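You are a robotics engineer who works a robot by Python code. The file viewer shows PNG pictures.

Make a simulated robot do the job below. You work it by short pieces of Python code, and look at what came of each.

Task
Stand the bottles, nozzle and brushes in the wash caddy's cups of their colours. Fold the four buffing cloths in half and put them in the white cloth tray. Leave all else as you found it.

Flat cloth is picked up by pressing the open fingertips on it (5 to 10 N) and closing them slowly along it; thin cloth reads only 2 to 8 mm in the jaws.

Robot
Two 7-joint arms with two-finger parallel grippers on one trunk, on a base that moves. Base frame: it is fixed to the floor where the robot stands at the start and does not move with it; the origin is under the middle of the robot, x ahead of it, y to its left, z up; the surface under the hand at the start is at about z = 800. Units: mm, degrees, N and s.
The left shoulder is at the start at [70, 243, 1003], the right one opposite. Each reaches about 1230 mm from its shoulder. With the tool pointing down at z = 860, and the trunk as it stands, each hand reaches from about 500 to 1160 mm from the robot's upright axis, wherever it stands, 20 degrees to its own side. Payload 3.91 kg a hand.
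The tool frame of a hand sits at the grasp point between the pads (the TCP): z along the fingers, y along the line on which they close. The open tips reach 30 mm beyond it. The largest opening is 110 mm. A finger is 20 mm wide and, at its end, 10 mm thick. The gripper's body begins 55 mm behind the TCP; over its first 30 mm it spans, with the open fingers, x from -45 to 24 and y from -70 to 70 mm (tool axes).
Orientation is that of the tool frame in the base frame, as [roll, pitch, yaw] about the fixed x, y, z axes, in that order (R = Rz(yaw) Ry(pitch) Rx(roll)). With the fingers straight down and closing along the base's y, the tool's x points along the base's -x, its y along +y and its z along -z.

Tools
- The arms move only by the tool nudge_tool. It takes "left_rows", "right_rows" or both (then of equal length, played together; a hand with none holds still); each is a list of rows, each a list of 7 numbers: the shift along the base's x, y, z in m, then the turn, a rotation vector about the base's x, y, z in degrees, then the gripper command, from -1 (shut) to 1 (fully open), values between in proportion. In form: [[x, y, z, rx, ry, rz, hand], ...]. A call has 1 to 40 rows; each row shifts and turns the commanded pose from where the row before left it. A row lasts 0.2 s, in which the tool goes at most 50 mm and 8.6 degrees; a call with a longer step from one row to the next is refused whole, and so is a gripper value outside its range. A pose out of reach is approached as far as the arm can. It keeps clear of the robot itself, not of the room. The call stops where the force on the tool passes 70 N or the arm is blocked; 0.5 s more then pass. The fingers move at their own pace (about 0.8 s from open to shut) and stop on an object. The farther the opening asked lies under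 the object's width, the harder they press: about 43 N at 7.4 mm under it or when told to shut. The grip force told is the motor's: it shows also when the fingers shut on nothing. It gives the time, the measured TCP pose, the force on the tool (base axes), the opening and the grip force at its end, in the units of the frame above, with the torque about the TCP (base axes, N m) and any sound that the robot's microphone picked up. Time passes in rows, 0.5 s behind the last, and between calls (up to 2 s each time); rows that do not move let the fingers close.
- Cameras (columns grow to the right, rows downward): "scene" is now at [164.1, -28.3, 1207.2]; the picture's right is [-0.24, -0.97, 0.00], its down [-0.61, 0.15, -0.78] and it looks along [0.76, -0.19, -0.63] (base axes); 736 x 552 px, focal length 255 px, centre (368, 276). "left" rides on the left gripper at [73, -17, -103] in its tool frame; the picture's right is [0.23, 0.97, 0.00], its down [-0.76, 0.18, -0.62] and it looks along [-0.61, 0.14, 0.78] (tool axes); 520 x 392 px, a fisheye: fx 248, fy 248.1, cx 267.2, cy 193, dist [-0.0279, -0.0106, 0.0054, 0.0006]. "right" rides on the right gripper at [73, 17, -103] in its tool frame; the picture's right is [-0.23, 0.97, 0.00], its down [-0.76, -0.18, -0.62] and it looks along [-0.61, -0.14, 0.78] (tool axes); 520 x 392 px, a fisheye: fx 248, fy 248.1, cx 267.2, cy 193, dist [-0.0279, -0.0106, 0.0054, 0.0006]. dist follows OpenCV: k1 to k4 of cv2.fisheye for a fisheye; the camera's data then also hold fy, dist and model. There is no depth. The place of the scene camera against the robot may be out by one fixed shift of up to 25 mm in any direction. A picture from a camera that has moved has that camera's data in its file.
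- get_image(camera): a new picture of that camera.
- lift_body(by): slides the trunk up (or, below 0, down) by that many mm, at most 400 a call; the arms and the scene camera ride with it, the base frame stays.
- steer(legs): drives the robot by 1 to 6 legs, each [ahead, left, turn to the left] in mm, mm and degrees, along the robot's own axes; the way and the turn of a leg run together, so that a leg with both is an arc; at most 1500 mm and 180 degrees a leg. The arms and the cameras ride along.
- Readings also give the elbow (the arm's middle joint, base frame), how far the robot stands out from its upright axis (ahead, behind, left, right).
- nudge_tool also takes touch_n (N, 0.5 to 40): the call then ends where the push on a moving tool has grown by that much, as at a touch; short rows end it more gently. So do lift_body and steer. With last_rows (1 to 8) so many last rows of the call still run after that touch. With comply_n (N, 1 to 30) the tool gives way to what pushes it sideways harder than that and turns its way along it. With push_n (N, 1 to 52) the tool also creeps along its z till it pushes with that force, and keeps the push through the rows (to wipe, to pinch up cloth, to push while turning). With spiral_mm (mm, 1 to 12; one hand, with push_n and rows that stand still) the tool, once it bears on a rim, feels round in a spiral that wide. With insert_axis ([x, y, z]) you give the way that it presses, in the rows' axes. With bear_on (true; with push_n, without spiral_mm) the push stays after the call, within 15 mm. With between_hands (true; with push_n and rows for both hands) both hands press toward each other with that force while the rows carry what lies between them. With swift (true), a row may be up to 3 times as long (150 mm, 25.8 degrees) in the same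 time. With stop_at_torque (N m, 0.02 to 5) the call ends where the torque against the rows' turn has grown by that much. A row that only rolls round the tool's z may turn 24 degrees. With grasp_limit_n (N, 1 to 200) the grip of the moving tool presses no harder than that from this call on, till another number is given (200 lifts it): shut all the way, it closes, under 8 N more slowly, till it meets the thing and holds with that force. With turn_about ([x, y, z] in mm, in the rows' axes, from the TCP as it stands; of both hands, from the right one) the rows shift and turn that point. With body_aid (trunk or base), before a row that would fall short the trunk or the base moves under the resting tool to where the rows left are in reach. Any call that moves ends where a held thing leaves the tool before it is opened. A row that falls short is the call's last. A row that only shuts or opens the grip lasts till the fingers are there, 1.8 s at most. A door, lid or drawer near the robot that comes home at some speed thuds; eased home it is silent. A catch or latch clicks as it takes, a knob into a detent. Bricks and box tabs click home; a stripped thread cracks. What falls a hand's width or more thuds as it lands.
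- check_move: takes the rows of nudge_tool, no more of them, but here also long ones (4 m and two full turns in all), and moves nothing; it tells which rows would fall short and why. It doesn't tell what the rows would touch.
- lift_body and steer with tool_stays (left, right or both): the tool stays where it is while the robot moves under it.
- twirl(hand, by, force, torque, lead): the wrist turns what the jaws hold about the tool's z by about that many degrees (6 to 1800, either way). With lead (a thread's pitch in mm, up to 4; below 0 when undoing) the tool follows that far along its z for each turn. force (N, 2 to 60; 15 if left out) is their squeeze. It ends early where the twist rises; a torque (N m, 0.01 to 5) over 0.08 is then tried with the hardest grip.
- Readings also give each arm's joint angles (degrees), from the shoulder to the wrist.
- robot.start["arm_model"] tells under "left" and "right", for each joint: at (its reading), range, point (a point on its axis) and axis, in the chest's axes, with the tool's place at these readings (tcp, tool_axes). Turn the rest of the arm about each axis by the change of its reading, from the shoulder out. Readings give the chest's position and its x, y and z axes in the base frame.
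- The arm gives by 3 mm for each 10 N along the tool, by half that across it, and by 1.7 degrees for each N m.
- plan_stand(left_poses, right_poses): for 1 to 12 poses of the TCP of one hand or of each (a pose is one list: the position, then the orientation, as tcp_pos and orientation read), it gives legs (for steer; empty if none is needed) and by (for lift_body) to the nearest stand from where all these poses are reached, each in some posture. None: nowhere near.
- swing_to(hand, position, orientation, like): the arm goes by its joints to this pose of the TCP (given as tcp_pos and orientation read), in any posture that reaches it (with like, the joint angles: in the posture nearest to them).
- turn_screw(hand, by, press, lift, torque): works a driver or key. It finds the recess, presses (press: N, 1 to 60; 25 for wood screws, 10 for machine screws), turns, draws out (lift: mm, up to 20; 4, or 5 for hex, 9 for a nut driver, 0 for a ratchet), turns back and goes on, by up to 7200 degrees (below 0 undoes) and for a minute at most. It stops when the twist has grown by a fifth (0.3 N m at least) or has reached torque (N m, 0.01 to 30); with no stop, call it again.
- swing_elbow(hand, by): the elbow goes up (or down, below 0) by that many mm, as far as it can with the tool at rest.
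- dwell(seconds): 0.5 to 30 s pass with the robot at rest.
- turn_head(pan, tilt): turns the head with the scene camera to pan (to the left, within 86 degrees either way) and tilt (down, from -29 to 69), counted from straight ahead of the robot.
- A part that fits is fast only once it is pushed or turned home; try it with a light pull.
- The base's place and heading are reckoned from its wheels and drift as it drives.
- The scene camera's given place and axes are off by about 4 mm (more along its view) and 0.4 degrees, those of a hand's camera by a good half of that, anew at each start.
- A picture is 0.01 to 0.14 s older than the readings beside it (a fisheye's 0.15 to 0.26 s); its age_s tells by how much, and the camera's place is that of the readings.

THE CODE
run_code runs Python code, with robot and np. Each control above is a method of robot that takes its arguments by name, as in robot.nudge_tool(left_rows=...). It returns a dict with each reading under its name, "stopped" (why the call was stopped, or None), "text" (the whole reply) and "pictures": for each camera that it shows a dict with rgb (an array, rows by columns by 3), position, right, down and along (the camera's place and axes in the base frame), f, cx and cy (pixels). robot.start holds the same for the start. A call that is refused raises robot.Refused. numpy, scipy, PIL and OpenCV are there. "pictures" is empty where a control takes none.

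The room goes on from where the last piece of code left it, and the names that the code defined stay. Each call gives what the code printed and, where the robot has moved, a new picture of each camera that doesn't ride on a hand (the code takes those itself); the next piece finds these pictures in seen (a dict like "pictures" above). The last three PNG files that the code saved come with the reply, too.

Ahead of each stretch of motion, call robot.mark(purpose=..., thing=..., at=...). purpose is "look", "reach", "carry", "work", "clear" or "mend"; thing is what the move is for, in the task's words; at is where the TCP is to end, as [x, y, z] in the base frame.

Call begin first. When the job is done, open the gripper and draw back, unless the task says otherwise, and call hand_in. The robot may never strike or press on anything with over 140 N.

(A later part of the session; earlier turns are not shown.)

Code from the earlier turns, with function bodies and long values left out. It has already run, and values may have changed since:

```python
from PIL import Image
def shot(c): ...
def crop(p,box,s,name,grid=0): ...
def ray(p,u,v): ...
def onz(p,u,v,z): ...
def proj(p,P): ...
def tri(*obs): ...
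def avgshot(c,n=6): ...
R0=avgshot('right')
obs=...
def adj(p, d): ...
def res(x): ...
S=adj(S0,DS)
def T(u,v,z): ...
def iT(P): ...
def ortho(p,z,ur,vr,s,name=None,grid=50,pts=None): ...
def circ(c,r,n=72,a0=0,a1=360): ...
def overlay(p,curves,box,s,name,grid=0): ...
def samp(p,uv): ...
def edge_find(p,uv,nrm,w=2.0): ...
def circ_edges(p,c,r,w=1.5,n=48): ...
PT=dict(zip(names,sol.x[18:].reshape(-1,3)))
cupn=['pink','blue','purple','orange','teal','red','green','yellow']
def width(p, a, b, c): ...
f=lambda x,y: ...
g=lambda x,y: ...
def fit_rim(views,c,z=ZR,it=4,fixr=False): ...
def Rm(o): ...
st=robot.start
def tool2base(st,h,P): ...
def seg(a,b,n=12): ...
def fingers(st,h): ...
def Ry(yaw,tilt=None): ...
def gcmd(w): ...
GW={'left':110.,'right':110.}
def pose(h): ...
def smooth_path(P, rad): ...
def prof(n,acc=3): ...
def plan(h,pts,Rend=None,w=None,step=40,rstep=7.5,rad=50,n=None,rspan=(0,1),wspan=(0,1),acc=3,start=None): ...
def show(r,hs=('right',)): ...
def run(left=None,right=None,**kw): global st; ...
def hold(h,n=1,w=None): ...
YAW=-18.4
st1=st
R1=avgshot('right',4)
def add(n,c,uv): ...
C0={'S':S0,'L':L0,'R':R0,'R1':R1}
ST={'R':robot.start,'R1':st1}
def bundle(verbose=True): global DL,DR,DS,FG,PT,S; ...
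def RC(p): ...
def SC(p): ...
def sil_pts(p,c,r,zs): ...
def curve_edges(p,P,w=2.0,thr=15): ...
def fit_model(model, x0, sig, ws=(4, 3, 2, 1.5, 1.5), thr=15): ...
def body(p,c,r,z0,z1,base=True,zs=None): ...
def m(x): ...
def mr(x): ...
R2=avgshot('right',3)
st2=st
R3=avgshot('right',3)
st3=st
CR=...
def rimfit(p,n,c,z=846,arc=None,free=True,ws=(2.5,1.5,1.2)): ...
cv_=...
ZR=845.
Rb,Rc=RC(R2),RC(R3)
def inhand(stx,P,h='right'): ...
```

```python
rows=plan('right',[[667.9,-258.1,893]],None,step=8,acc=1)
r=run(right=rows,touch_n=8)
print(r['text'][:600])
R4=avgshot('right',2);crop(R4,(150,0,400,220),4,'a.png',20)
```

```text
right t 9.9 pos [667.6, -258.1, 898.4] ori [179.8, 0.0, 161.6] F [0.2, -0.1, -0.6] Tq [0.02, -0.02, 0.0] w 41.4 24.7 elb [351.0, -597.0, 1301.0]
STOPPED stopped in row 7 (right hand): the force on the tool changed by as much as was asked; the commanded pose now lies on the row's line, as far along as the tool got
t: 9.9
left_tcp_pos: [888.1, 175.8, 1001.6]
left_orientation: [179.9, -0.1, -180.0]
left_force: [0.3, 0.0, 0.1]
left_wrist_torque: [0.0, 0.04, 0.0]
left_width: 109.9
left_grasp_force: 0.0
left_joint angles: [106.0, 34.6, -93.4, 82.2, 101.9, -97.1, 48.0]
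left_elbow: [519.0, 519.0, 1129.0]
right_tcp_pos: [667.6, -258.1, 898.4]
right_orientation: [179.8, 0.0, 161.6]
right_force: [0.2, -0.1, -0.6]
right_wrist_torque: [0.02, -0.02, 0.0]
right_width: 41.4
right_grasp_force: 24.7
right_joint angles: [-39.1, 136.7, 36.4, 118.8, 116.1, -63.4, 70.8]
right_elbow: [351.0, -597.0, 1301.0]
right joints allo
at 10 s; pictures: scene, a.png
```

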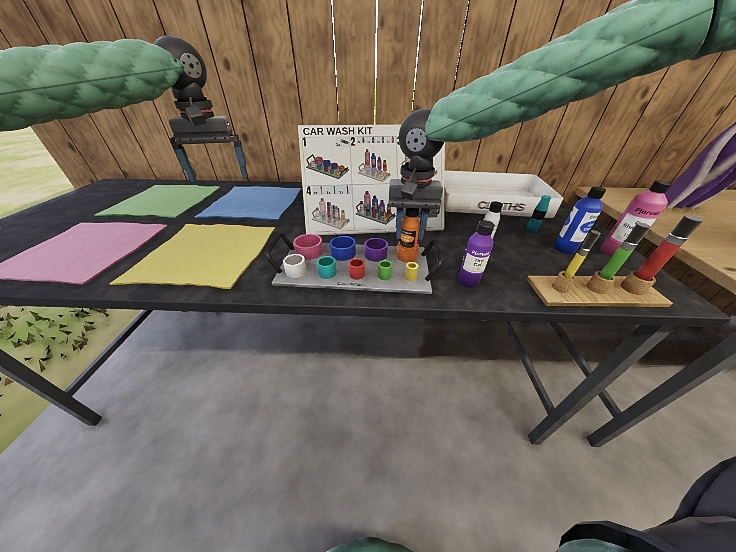

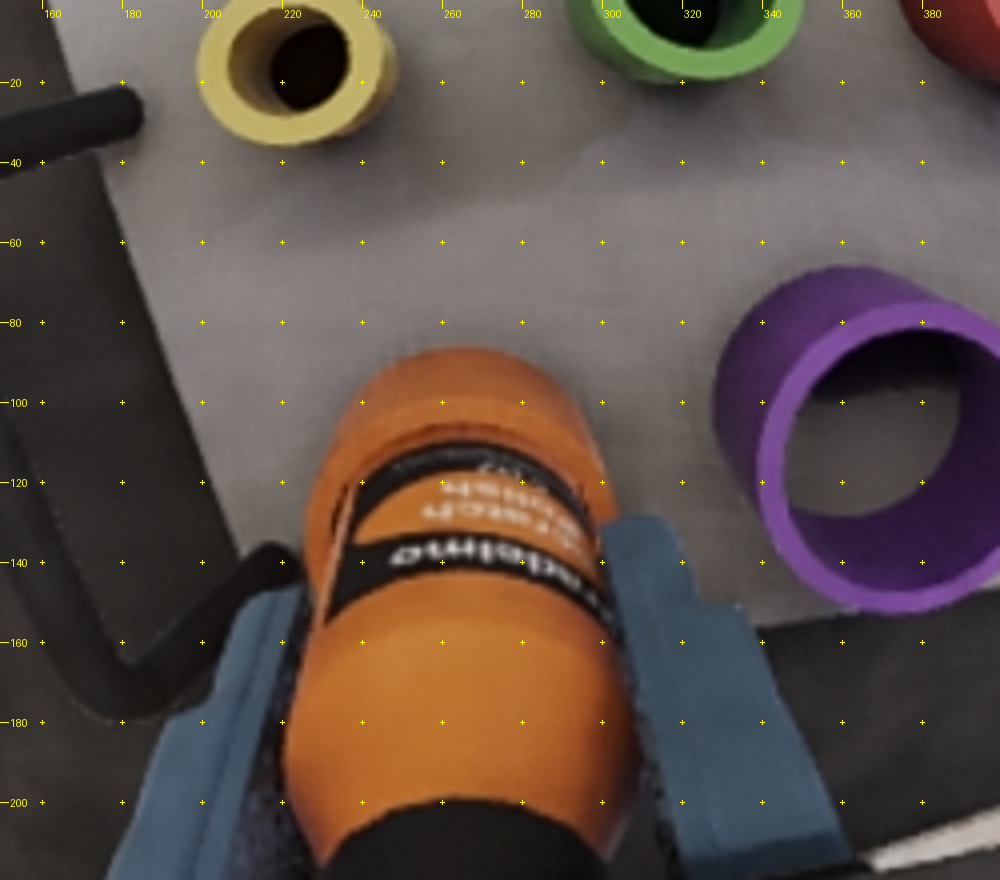

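```python
ZT=800.5
def fitbottle(views,c,r,ztop,show=None,s=6):
    def m(x): return [k for p in views for k in body(p,x[:2],x[2],ZT+2,ztop)]
    x,e=fit_model(m,[c[0],c[1],r],[5,5,2],ws=(3,2,1.5,1.5),thr=10)
    if show is not None:
        ims=[]
        for p in views:
            cv_=[P for q,P in m(x) if q is p];uv=proj(p,np.concatenate(cv_));lo=uv.min(0).astype(int)-20;hi=uv.max(0).astype(int)+20
            ims.append(overlay(p,cv_,(*lo,*hi),s,show))
        im=Image.new('RGB',(sum(i.width for i in ims),max(i.height for i in ims)));X=0
        for i in ims: im.paste(i,(X,0));X+=i.width
        im.save(show)
    return x,e
print(fitbottle([RC(R0),RC(R3),S],PT['purple'],24,905,'a.png',4),PT['purple'])
print(fitbottle([RC(R0),RC(R1),RC(R3),S],PT['blue'],27,920,'b.png',3),PT['blue'])
print(fitbottle([RC(R0),S],PT['pink'],30,935,'c.png',5),PT['pink'])
```

```text
(array([ 553.7, -369. ,   24.3]), 0.34) [ 553.7 -368.3  947.8]
(array([ 615.5, -707.5,   27.5]), 0.33) [ 614.9 -706.3  968.3]
(array([ 571.5, -827.1,   30.9]), 0.22) [ 570.9 -820.5  989.6]
at 10 s; pictures: a.png, b.png, c.png
```

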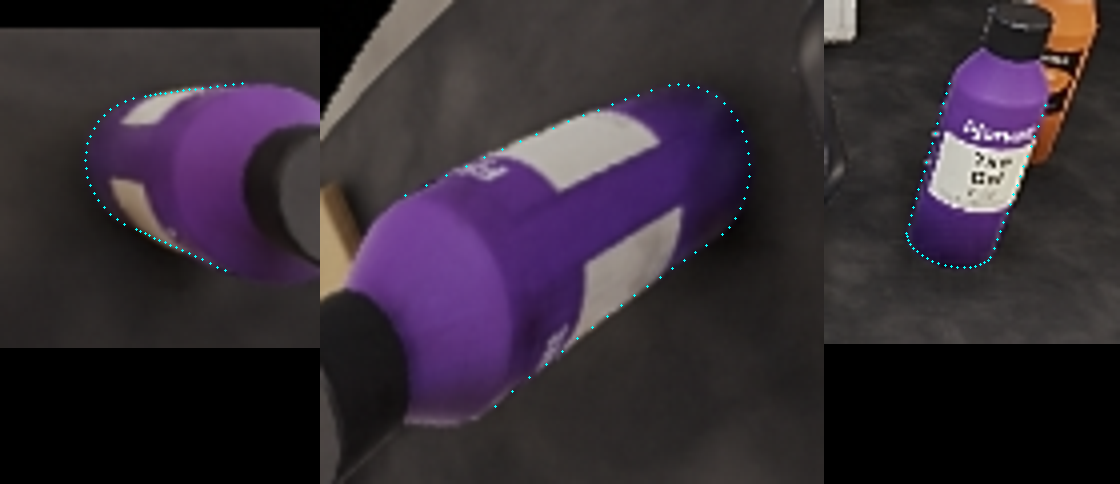

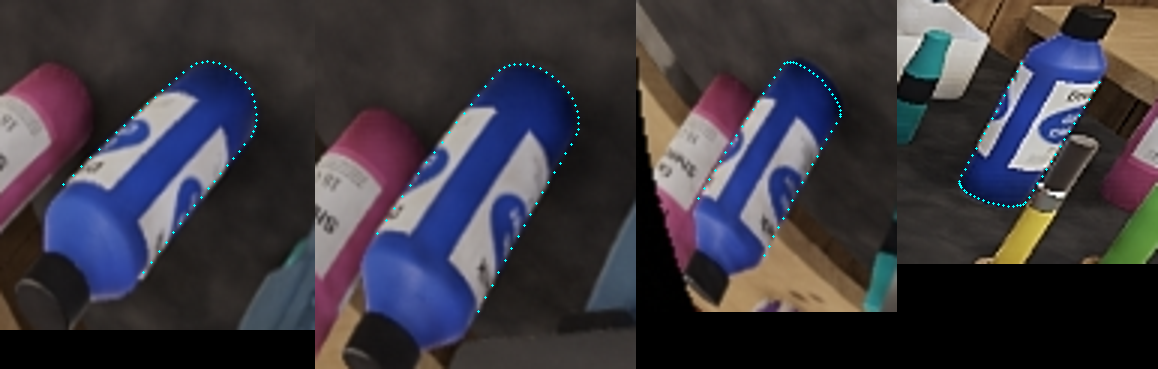

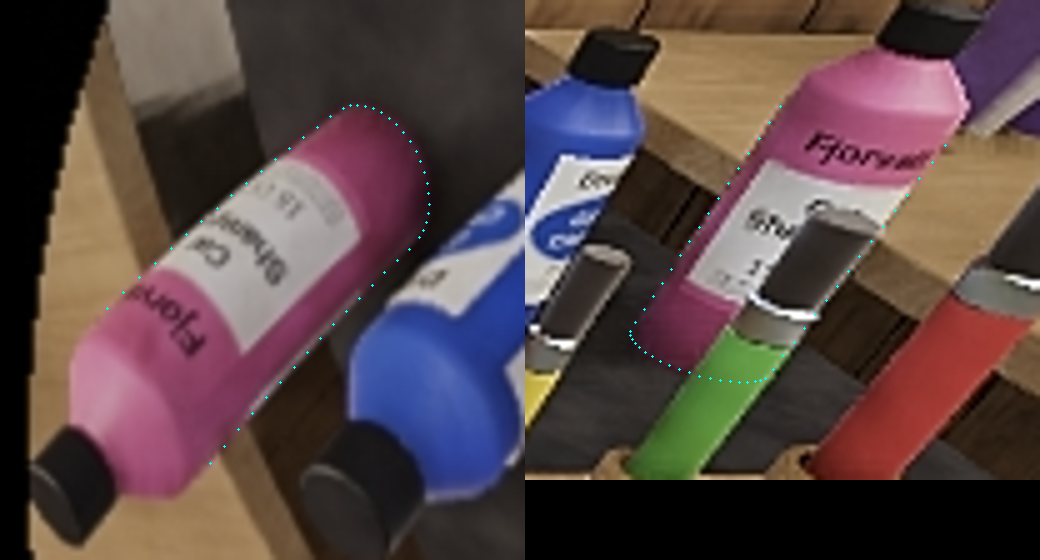

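```python
robot.mark(purpose='clear',thing='orange bottle',at=[667.6,-258.1,995])
r=run(right=hold('right',2,62))
robot.mark(purpose='reach',thing='purple bottle',at=[553.7,-368.7,903])
p0,_=pose('right')
rows=plan('right',[[p0[0],p0[1],1012],[553.7,-368.7,1012],[553.7,-368.7,903]],Ry(YAW),w=70,step=38,rad=35,wspan=(.3,.6))
r=run(right=rows+hold('right',1,70)+hold('right',1,0),grasp_limit_n=25)
R5=avgshot('right',3);st5=st
crop(R5,(0,0,520,392),2.5,'a.png',20)
```

```text
right t 10.8 pos [667.7, -257.9, 898.3] ori [179.8, -0.1, 161.6] F [-0.1, 0.3, 0.1] Tq [-0.05, -0.01, 0.0] w 62.2 0.0 elb [352.0, -597.0, 1301.0]
right t 14.8 pos [553.5, -369.0, 902.8] ori [179.8, -0.3, 161.6] F [-0.7, -0.2, 2.1] Tq [0.11, -0.02, -0.01] w 47.4 25.4 elb [211.0, -728.0, 1200.0]
at 15 s; pictures: scene, a.png
```

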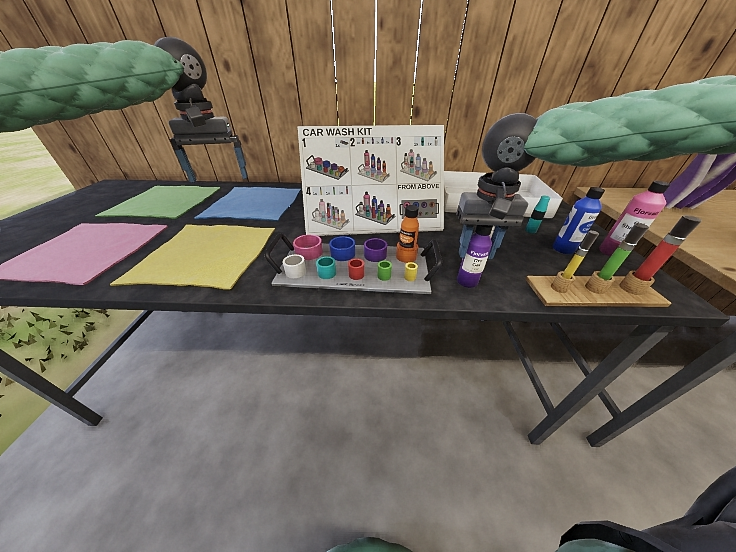

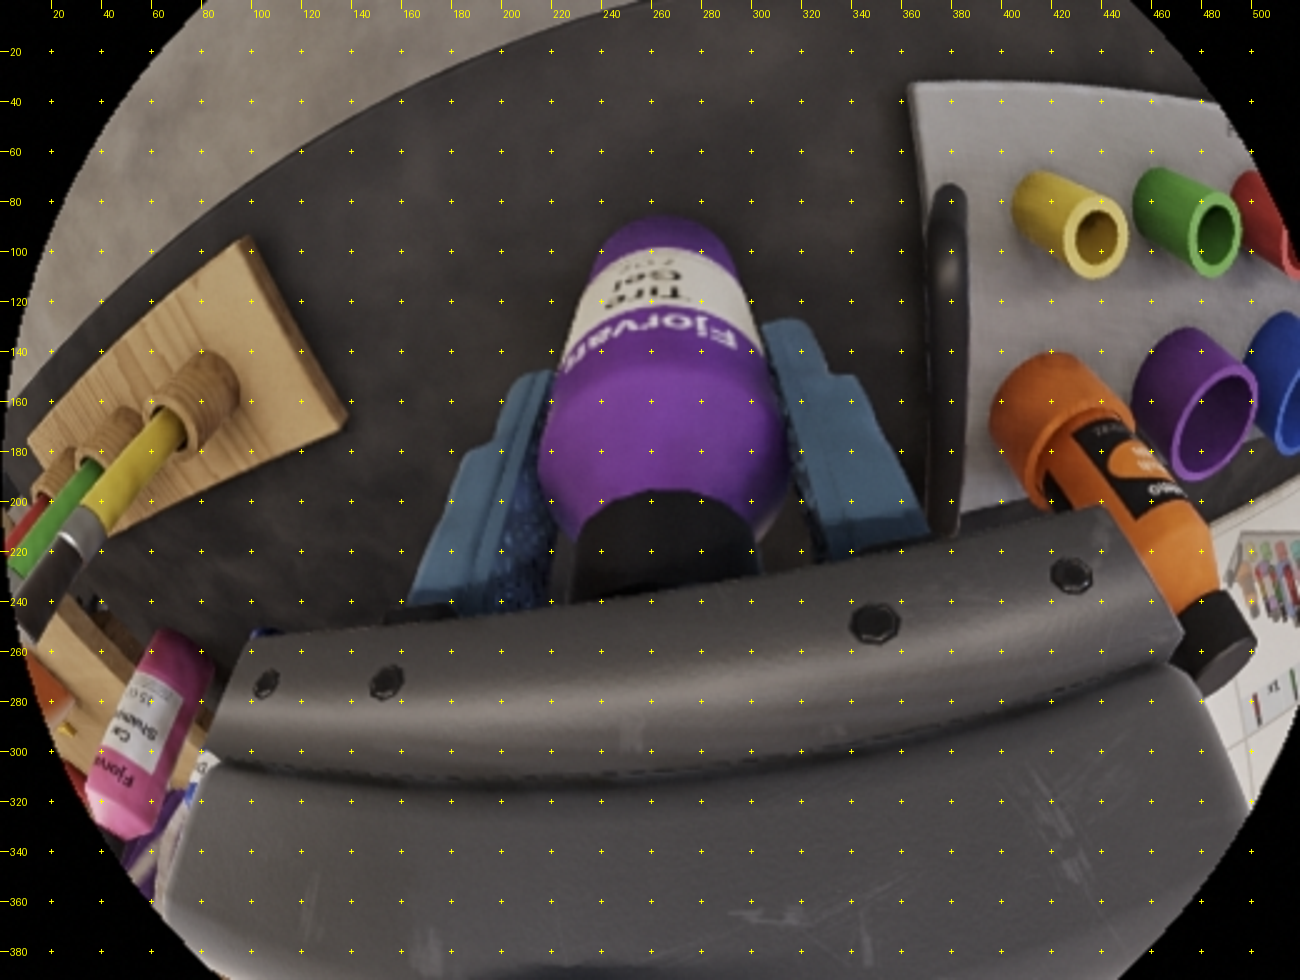

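```python
print('handle top',tri((S,432.8,238.8),(RC(R3),196,145)))
Rb=RC(R5)
x,e=fit_model(lambda x:body(Rb,x[:2],x[2],ZT+2,875),[553.7,-368.7,24],[5,5,2]);off=inhand(st5,[x[0],x[1],ZT]);print(x,e,off)
CUP={n:PT['c'+n][:2].copy() for n in cupn}
def tcp_for(cup,off,zbot,Rr): return np.array([cup[0],cup[1],zbot])-Rr@off
tg=tcp_for((692.4,-182.3),off,ZR+11,Ry(YAW));print(tg)
robot.mark(purpose='carry',thing='purple bottle',at=[692.4,-182.3,914])
p0,_=pose('right')
a=iT(tg)
rows=plan('right',[[p0[0],p0[1],1003],T(625,-10,1003),T(660,a[1],1003),[tg[0],tg[1],995],tg],Ry(YAW),step=38,rad=[45,40,30,25])
r=run(right=rows+hold('right',1))
R6=avgshot('right',3);st6=st
crop(R6,(0,0,520,392),2.5,'a.png',20)
Rc=RC(R6)
def align(p,stx,n,off,r,c,span=50,chamf=2,name='b.png'):
    P=tool2base(stx,'right',off)[0];an=np.degrees(np.arctan2(*(p['position'][:2]-P[:2])[::-1]))
    xb,eb=fit_model(lambda x:[(p,circ([x[0],x[1],P[2]+chamf],r,30,an-span,an+span))],P[:2],[5,5],ws=(2.5,1.5,1.5))
    xc,ec=rimfit(p,n,c,z=ZR,arc=(an-70,an+70),free=False)
    print('pred base',P,'seen base',xb,eb,'cup',xc[:2],ec,'cup-base',xc[:2]-xb)
    cv_=[circ([xb[0],xb[1],P[2]+chamf],r,15,an-span,an+span)]+[circ([xc[0],xc[1],ZR],q,20,an-90,an+90) for q in xc[2:]]
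    uv=proj(p,[P])[0].astype(int);overlay(p,cv_,(uv[0]-55,uv[1]-50,uv[0]+55,uv[1]+40),9,name)
    return xc[:2]-xb,xc[:2],xb
CR.update(purple=(24.7,29.4),blue=(27.7,32.4),pink=(30.7,35.4),yellow=(8.8,13.5),green=(11.3,16),red=(13.8,18.5),teal=(16.8,21.5),white=(19.8,24.5))
d=align(Rc,st6,'purple',off,23.9,CUP['purple'])
```

```text
handle top (array([ 654.7, -318.6,  861.8]), [0.3, 0.3])
[ 554.3 -369.7   24.8] 0.17 [ -1.5  -0.7 102.3]
[ 691.2 -181.1  958.3]
right t 18.4 pos [692.1, -181.6, 957.6] ori [-180.0, 0.2, 161.6] F [0.4, 0.1, -2.5] Tq [-0.02, 0.07, 0.01] w 47.4 24.0 elb [395.0, -572.0, 1285.0]
pred base [ 693.6 -182.9  855.3] seen base [ 692.3 -182.2] 0.08 cup [ 692.8 -183.3] 0.12 cup-base [ 0.6 -1.1]
at 18 s; pictures: scene, a.png, b.png
```

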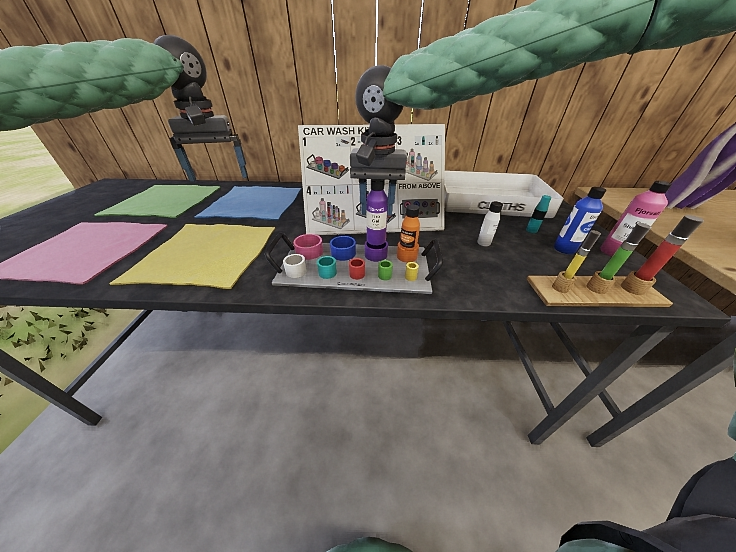

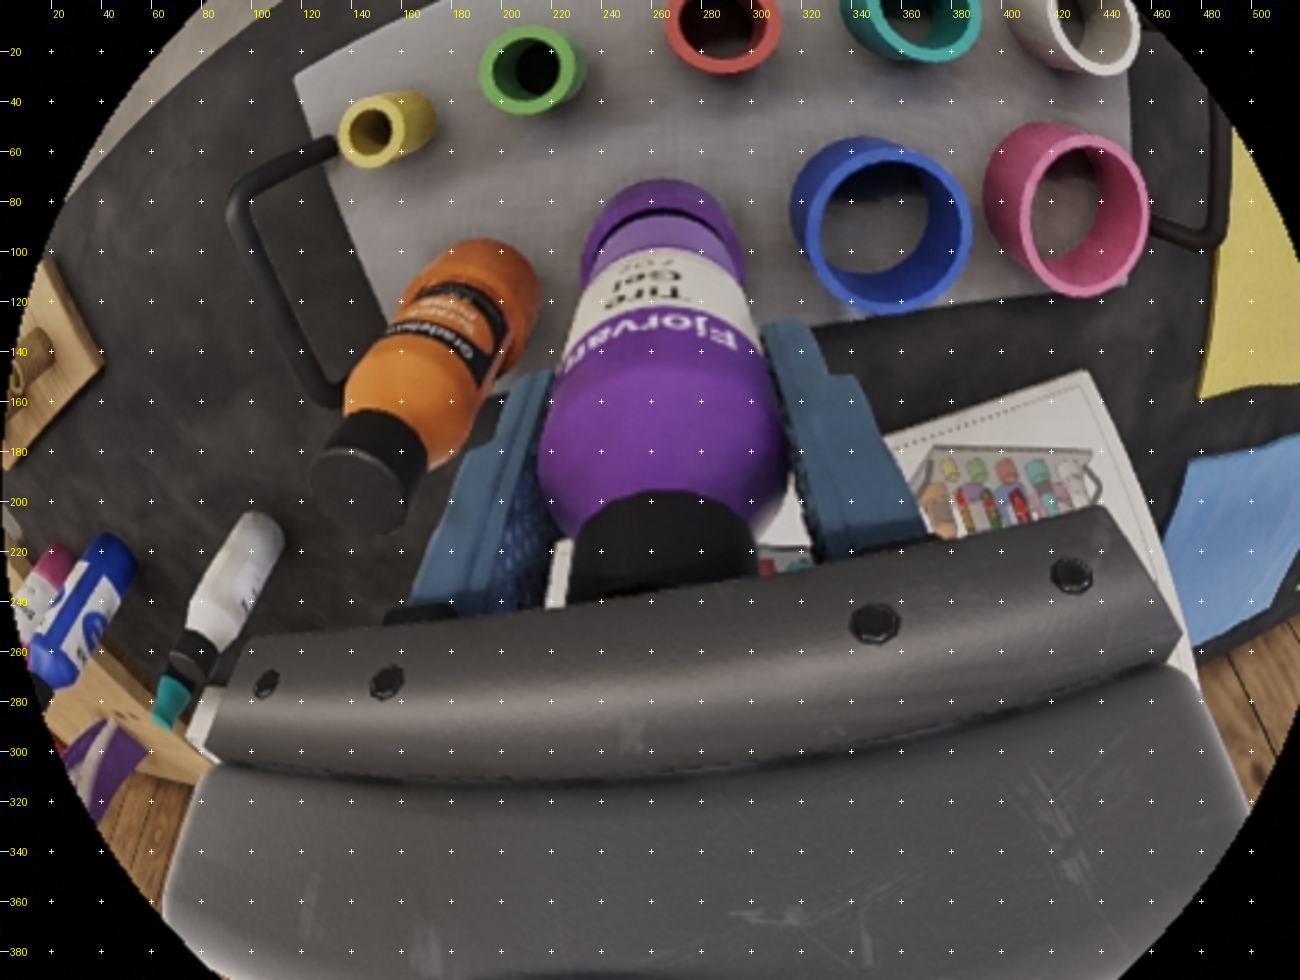

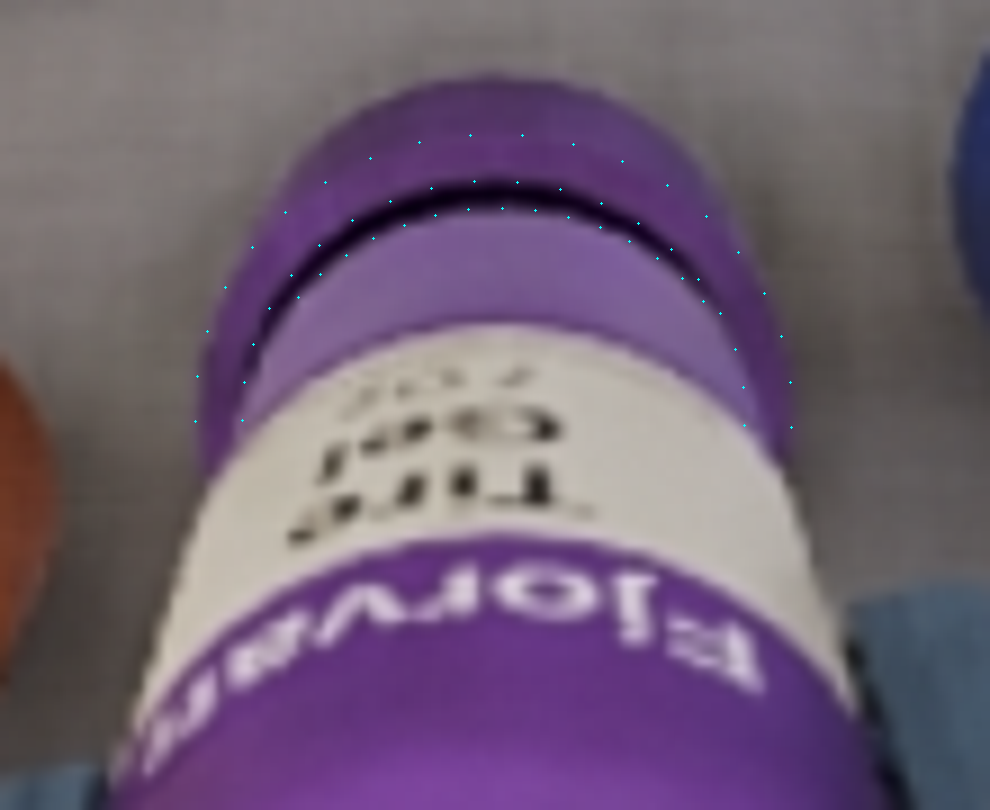

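```python
def insert(d,zseat,first=5,touch=8):
    p0,_=pose('right')
    a=p0+[d[0],d[1],-first];b=np.array([a[0],a[1],zseat-4])
    rows=[[*((a-p0)/1000),0,0,0,gcmd(GW['right'])]]
    n=int(np.ceil((a[2]-b[2])/8));rows+=[[0,0,(b[2]-a[2])/n/1000,0,0,0,gcmd(GW['right'])]]*n
    r=run(right=rows,touch_n=touch);print('above seat',round(r['right_tcp_pos'][2]-zseat,1));return r
r=insert(d[0]*0.9,914.8)
Rc=RC(R6)
for n,arc in (('yellow',None),('green',None),('blue',None),('pink',None),('red',(-90,50)),('teal',(-80,60))):
    x,e=rimfit(Rc,n,CUP[n],z=ZR,arc=arc,free=arc is None);print(n,x,e,x[:2]-CUP[n])
print(rimfit(Rc,'white',T(630,232,0),z=ZR,arc=(-80,60),free=False,ws=(4,3,2,1.5)))
```

```text
right t 21.1 pos [693.0, -181.7, 914.8] ori [-180.0, 0.2, 161.6] F [0.3, 0.0, -1.4] Tq [0.0, -0.03, -0.01] w 47.4 24.4 elb [408.0, -569.0, 1274.0]
STOPPED stopped in row 7 (right hand): the force on the tool changed by as much as was asked; the commanded pose now lies on the row's line, as far along as the tool got
above seat 0.0
yellow [ 586.1 -237.1    8.8   13.6] 0.08 [ 0.1 -0.6]
green [ 604.8 -180.2   11.4   16. ] 0.07 [ 0.3 -0.7]
blue [ 719.7 -102.6   27.8   32.4] 0.08 [ 0.4 -0.6]
pink [747.9 -17.3  30.7  35.5] 0.1 [ 0.5 -0.6]
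red [ 625.2 -118.7   13.8   18.5] 0.08 [ 0.3 -0.6]
teal [647.1 -52.3  16.8  21.5] 0.08 [ 0.1 -0.9]
(array([670. ,  18.9,  19.8,  24.5]), 0.11)
at 21 s; pictures: scene
```

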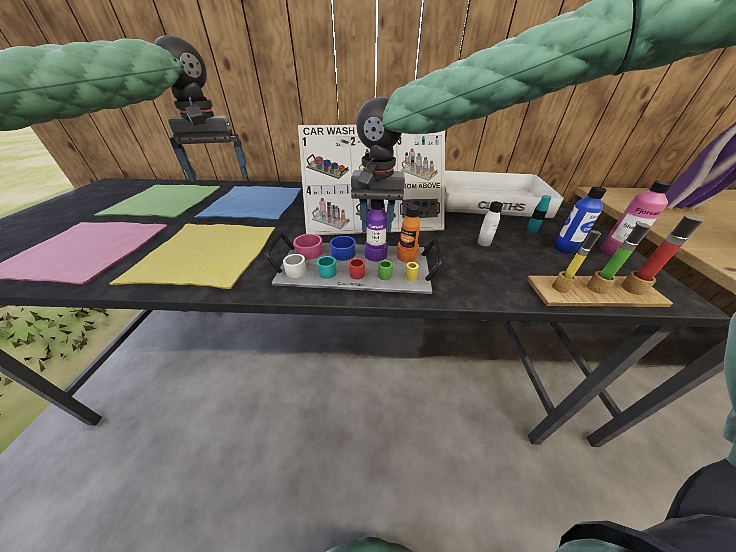

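```python
CUP['white']=np.array([669.9,19.6])
robot.mark(purpose='clear',thing='purple bottle',at=[693,-182,1030])
r=run(right=hold('right',2,60))
B=np.array([615.3,-707.2,923])
robot.mark(purpose='reach',thing='blue bottle',at=B.tolist())
p0,_=pose('right')
rows=plan('right',[[p0[0],p0[1],1036],[B[0],B[1],1036],B],Ry(YAW),w=78,step=44,rad=35,wspan=(.25,.6))
print(robot.check_move(right_rows=rows)['text'])
r=run(right=rows+hold('right',1,78)+hold('right',1,0),grasp_limit_n=30)
R7=avgshot('right',3);st7=st
crop(R7,(0,0,520,392),2.5,'a.png',20)
Rb=RC(R7)
x,e=fit_model(lambda x:body(Rb,x[:2],x[2],ZT+2,890),[B[0],B[1],27],[5,5,.1]);off=inhand(st7,[x[0],x[1],ZT]);print(x,e,off)
```

```text
right t 21.9 pos [692.9, -181.7, 914.3] ori [-180.0, 0.2, 161.6] F [0.0, 0.2, 0.0] Tq [-0.03, -0.01, 0.0] w 60.3 0.1 elb [408.0, -569.0, 1273.0]
every row is in reach
right t 27.8 pos [615.1, -707.5, 923.4] ori [-179.8, -0.1, 161.8] F [0.2, 2.4, 2.5] Tq [0.16, 0.01, -0.02] w 53.6 24.6 elb [119.0, -781.0, 1034.0]
[ 617.1 -708.    28. ] 0.27 [ -2.3   0.6 122.9]
at 28 s; pictures: scene, a.png
```

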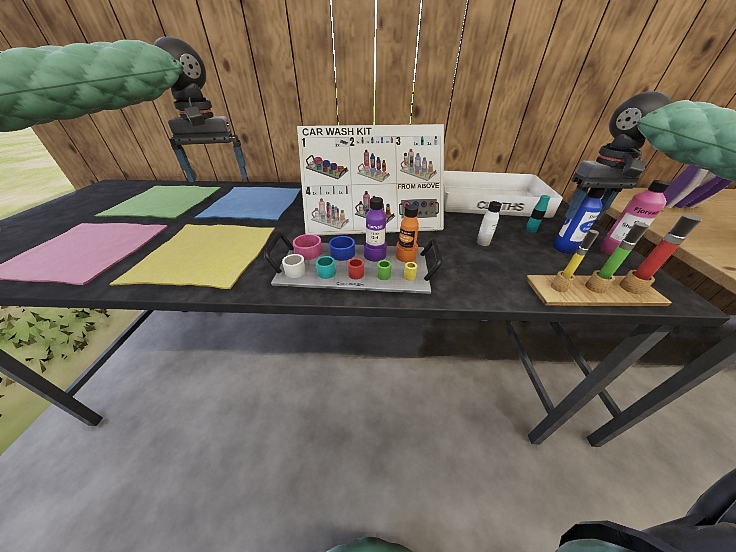

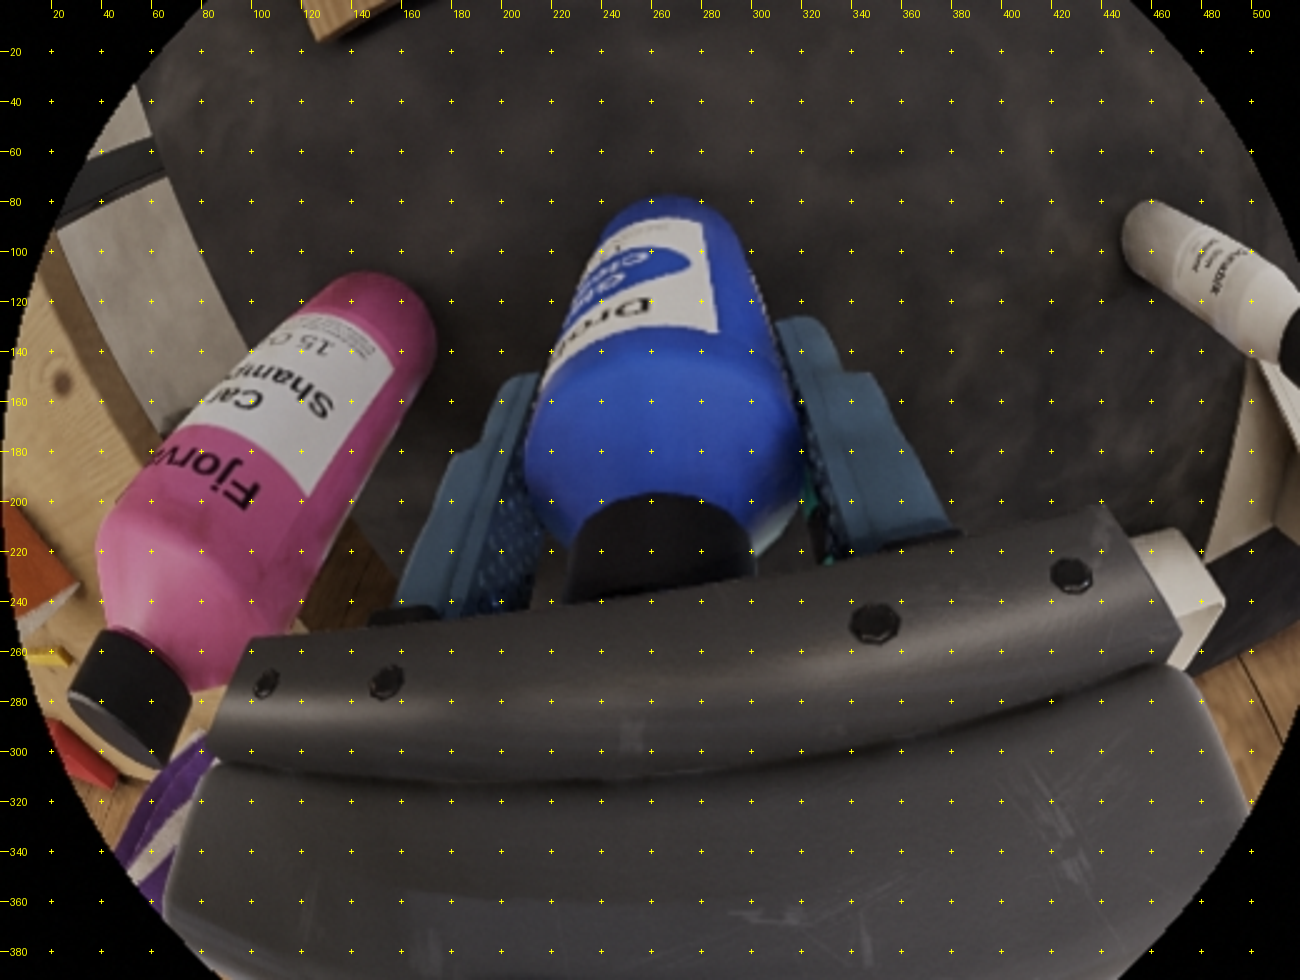

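```python
off=np.array([-0.3,0,122.9])
tg=tcp_for(CUP['blue'],off,ZR+11,Ry(YAW));print(tg)
robot.mark(purpose='carry',thing='blue bottle',at=[719.3,-102.1,935])
p0,_=pose('right')
rows=plan('right',[[p0[0],p0[1],1085],T(735,-100,1112),[tg[0],tg[1],1112],tg],Ry(YAW),step=44,rad=[70,60,40])
print(robot.check_move(right_rows=rows)['text'])
r=run(right=rows+hold('right',1))
R8=avgshot('right',3);st8=st
crop(R8,(0,0,520,392),2.5,'a.png',20)
d=align(RC(R8),st8,'blue',off,27.0,CUP['blue'])
print('pink',fitbottle([RC(R0),RC(R7),RC(R5)],(571.5,-825),30,935,'c.png',3))
```

```text
[ 719.  -102.   978.9]
every row is in reach
right t 32.7 pos [718.1, -101.2, 979.7] ori [-179.9, 0.0, 161.8] F [-0.2, 0.0, -3.2] Tq [0.0, -0.01, 0.0] w 53.6 25.1 elb [447.0, -518.0, 1277.0]
pred base [ 718.3 -101.5  856.8] seen base [ 719.5 -101. ] 0.09 cup [ 718.8 -101.7] 0.15 cup-base [-0.7 -0.8]
pink (array([ 571.9, -826.4,   30.8]), 0.31)
at 33 s; pictures: scene, a.png, b.png, c.png
```

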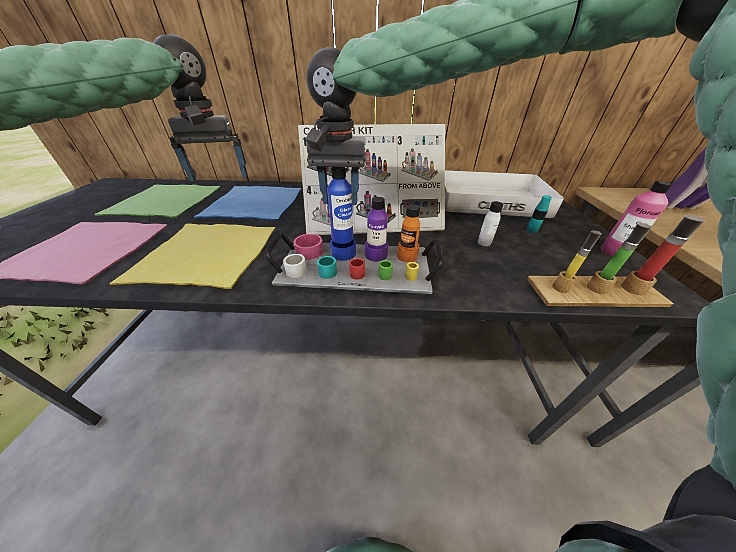

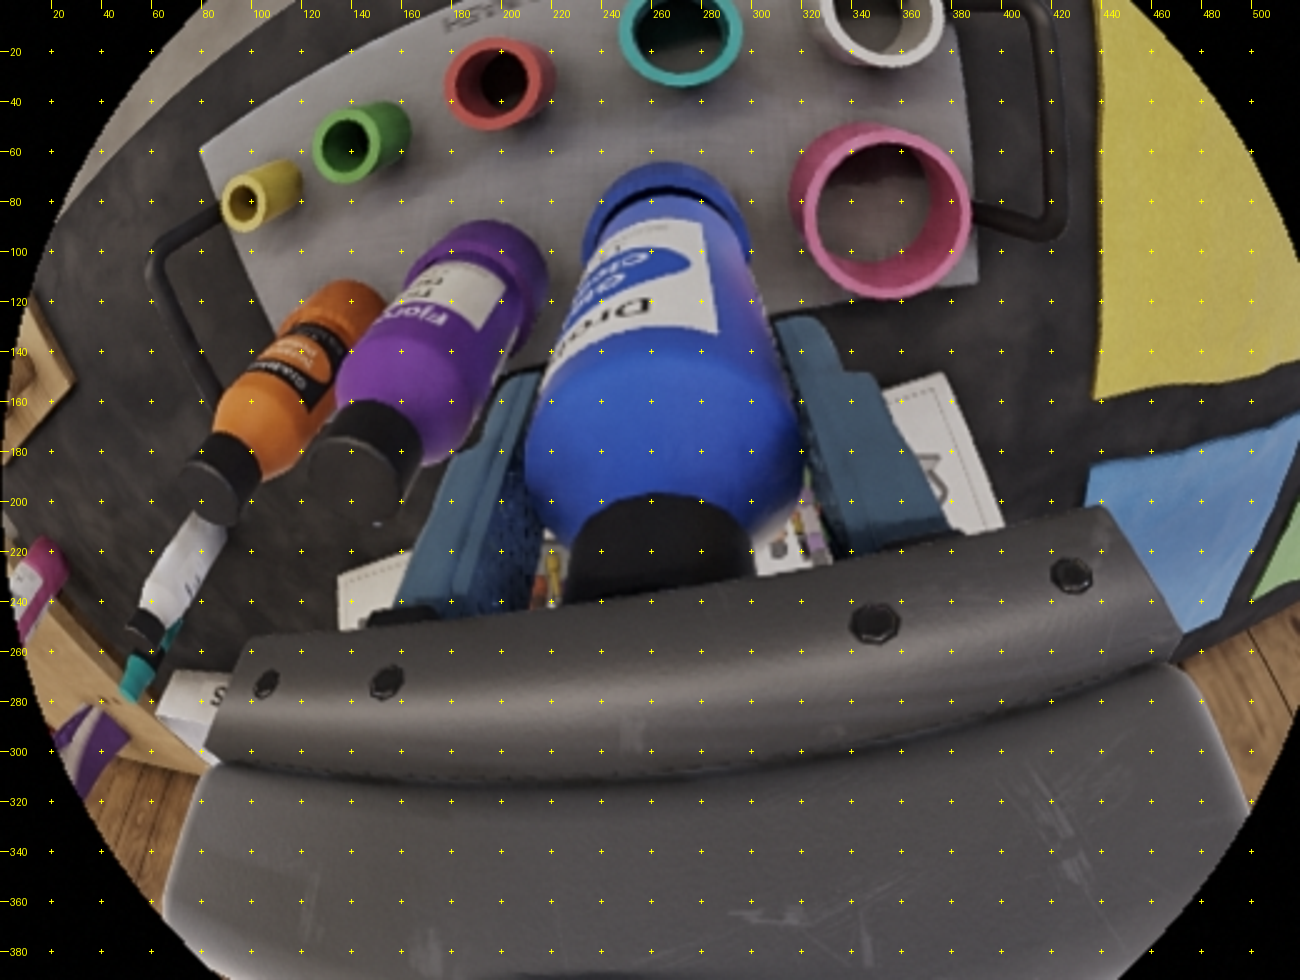

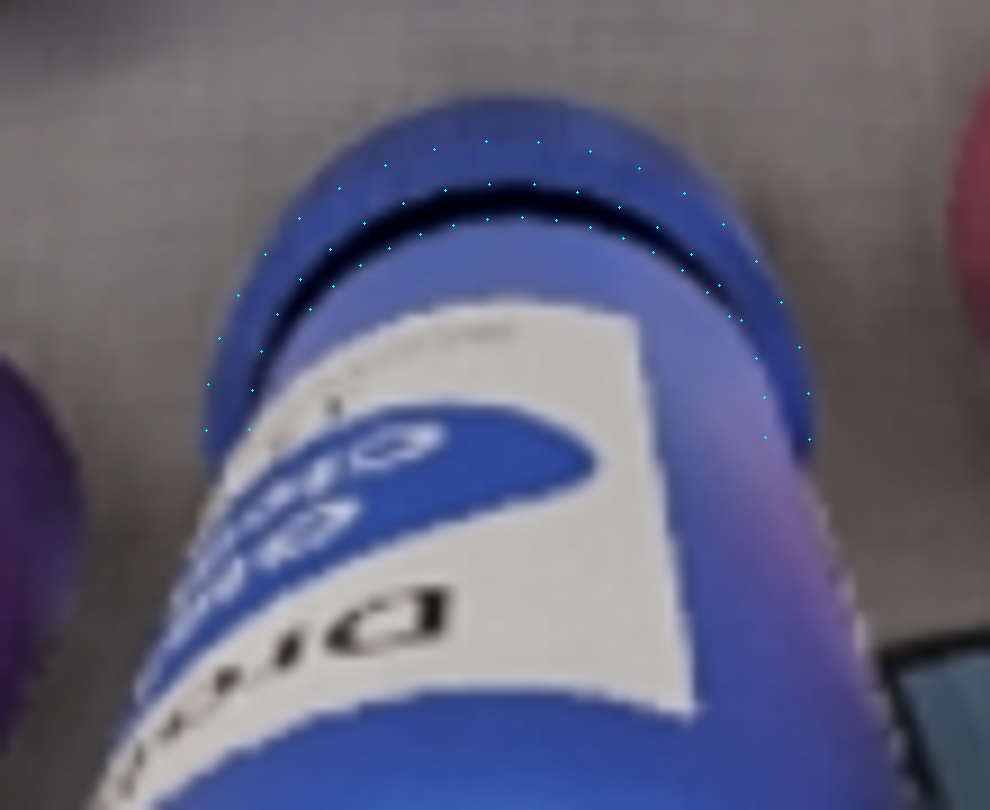

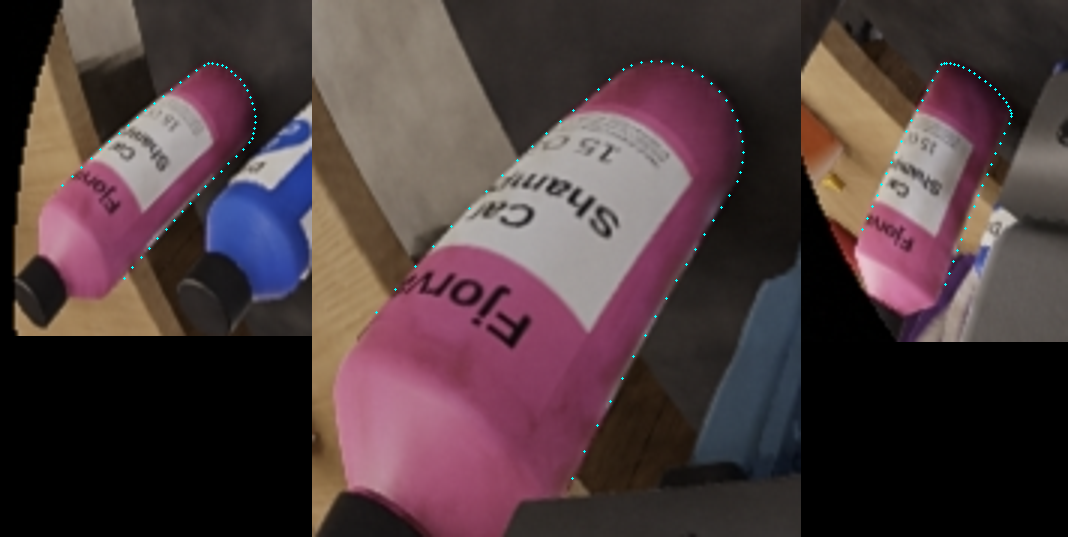

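```python
q=shot('right');print(q['position'],R8['position'],q['along']-R8['along'])
for k,(p,s_) in dict(R0=(R0,robot.start),R1=(R1,st1),R2=(R2,st2),R3=(R3,st3),R5=(R5,st5),R6=(R6,st6),R7=(R7,st7),R8=(R8,st8)).items(): print(k,inhand(s_,p['position']))
```

```text
[ 653.8  -61.  1083.1] [ 653.8  -61.  1083.1] [0. 0. 0.]
R0 [  73.3   18.1 -103.7]
R1 [  73.8   17.7 -103.5]
R2 [  73.6   17.7 -103.7]
R3 [  73.6   18.  -103.5]
R5 [  73.7   17.9 -103.6]
R6 [  73.8   17.9 -103.5]
R7 [  73.7   17.7 -103.6]
R8 [  73.6   17.9 -103.4]
at 33 s; pictures: none, as the robot has not moved
```

```python
r=insert(d[0]+np.array([-0.3,0.3]),935.4)
```

```text
right t 35.5 pos [717.4, -101.6, 935.1] ori [-179.9, 0.1, 161.8] F [0.2, -0.2, -1.5] Tq [0.07, -0.04, 0.01] w 53.6 24.9 elb [459.0, -518.0, 1261.0]
STOPPED stopped in row 7 (right hand): the force on the tool changed by as much as was asked; the commanded pose now lies on the row's line, as far along as the tool got
above seat -0.3
at 36 s; pictures: scene
```

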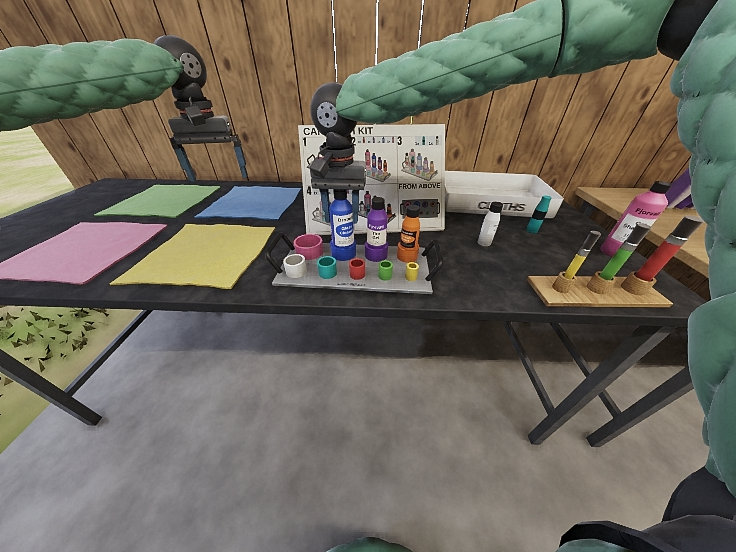

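```python
robot.mark(purpose='clear',thing='blue bottle',at=[717,-102,1055])
r=run(right=hold('right',2,66))
B=np.array([571.7,-825.6,947])
robot.mark(purpose='reach',thing='pink bottle',at=B.tolist())
p0,_=pose('right')
rows=plan('right',[[p0[0],p0[1],1060],[B[0],B[1],1060],B],Ry(YAW),w=86,step=46,rad=35,wspan=(.25,.6))
print(len(rows),robot.check_move(right_rows=rows)['text'])
r=run(right=rows+hold('right',1,86)+hold('right',1,0),grasp_limit_n=35)
R9=avgshot('right',3);st9=st
crop(R9,(0,0,520,392),2.5,'a.png',20)
Rb=RC(R9)
x,e=fit_model(lambda x:body(Rb,x[:2],x[2],ZT+2,890),[B[0],B[1],30],[5,5,.02]);off=inhand(st9,[x[0],x[1],ZT]);print(x,e,off)
```

```text
right t 36.4 pos [717.4, -101.2, 934.6] ori [-179.8, 0.0, 161.8] F [-0.3, -0.2, 0.3] Tq [0.03, -0.04, 0.01] w 65.5 0.0 elb [460.0, -518.0, 1261.0]
23 every row is in reach
right t 43.1 pos [571.7, -827.1, 946.2] ori [179.8, 0.2, 161.3] F [1.0, -0.7, 0.0] Tq [-0.05, -0.12, 0.02] w 59.6 34.4 elb [89.0, -784.1, 984.0]
[ 572.1 -825.4   30. ] 0.24 [  0.7   1.3 145.7]
at 43 s; pictures: scene, a.png
```

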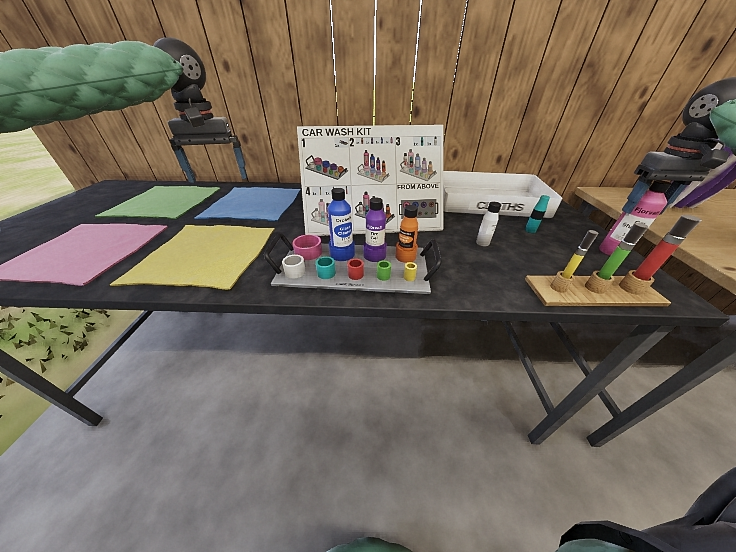

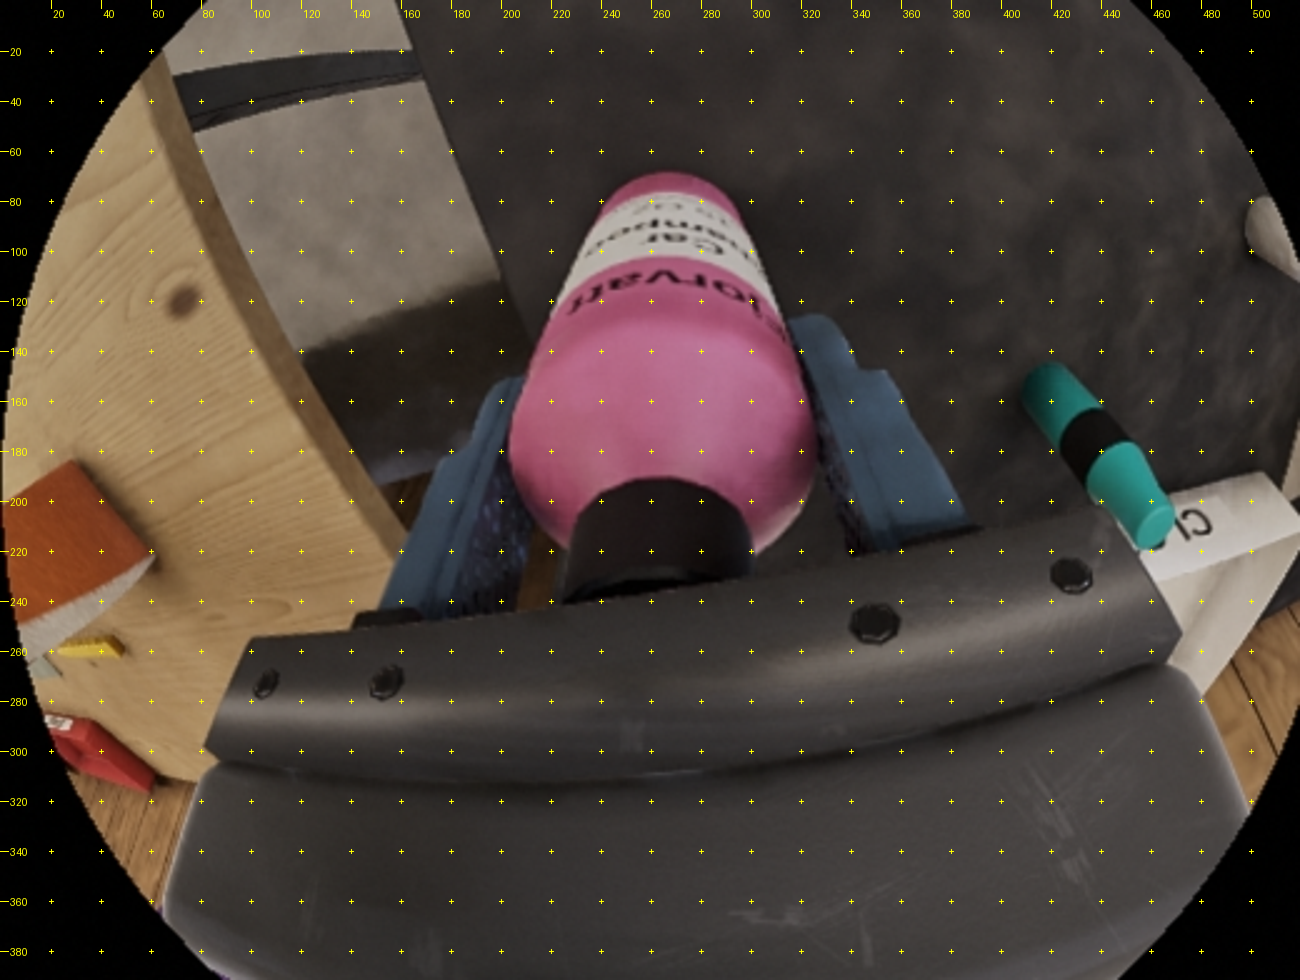

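```python
off=np.array([0.5,0.5,145.7])
tg=tcp_for(CUP['pink'],off,ZR+11,Ry(YAW));print(tg)
robot.mark(purpose='carry',thing='pink bottle',at=[747.5,-17,958])
p0,_=pose('right')
rows=plan('right',[[p0[0],p0[1],1100],T(735,-60,1150),[tg[0],tg[1],1150],tg],Ry(YAW),step=46,rad=[80,60,40])
print(len(rows),robot.check_move(right_rows=rows)['text'])
r=run(right=rows+hold('right',1))
R10=avgshot('right',3);st10=st
crop(R10,(0,0,520,392),2.5,'a.png',20)
d=align(RC(R10),st10,'pink',off,30.0,CUP['pink'])
```

```text
[ 747.7  -17.4 1001.7]
26 right hand would fall short: row 21, 22 (row 21: joint 2 at its end (1 is at the shoulder); short by 24.0 mm and 0.0 degrees; another posture of the arm reaches the last pose; with body_aid the robot looks for a place from which the rows are in reach)
right t 49.3 pos [729.8, -87.9, 1151.0] ori [179.8, 0.0, 161.6] F [0.1, 0.1, -4.7] Tq [-0.03, 0.02, 0.01] w 59.6 34.3 elb [476.0, -515.0, 1238.0]
pred base [ 729.6  -86.8 1005.3] seen base [730.1 -85.8] 0.09 cup [747.2 -17.1] 0.1 cup-base [17.  68.7]
at 49 s; pictures: scene, a.png, b.png
```

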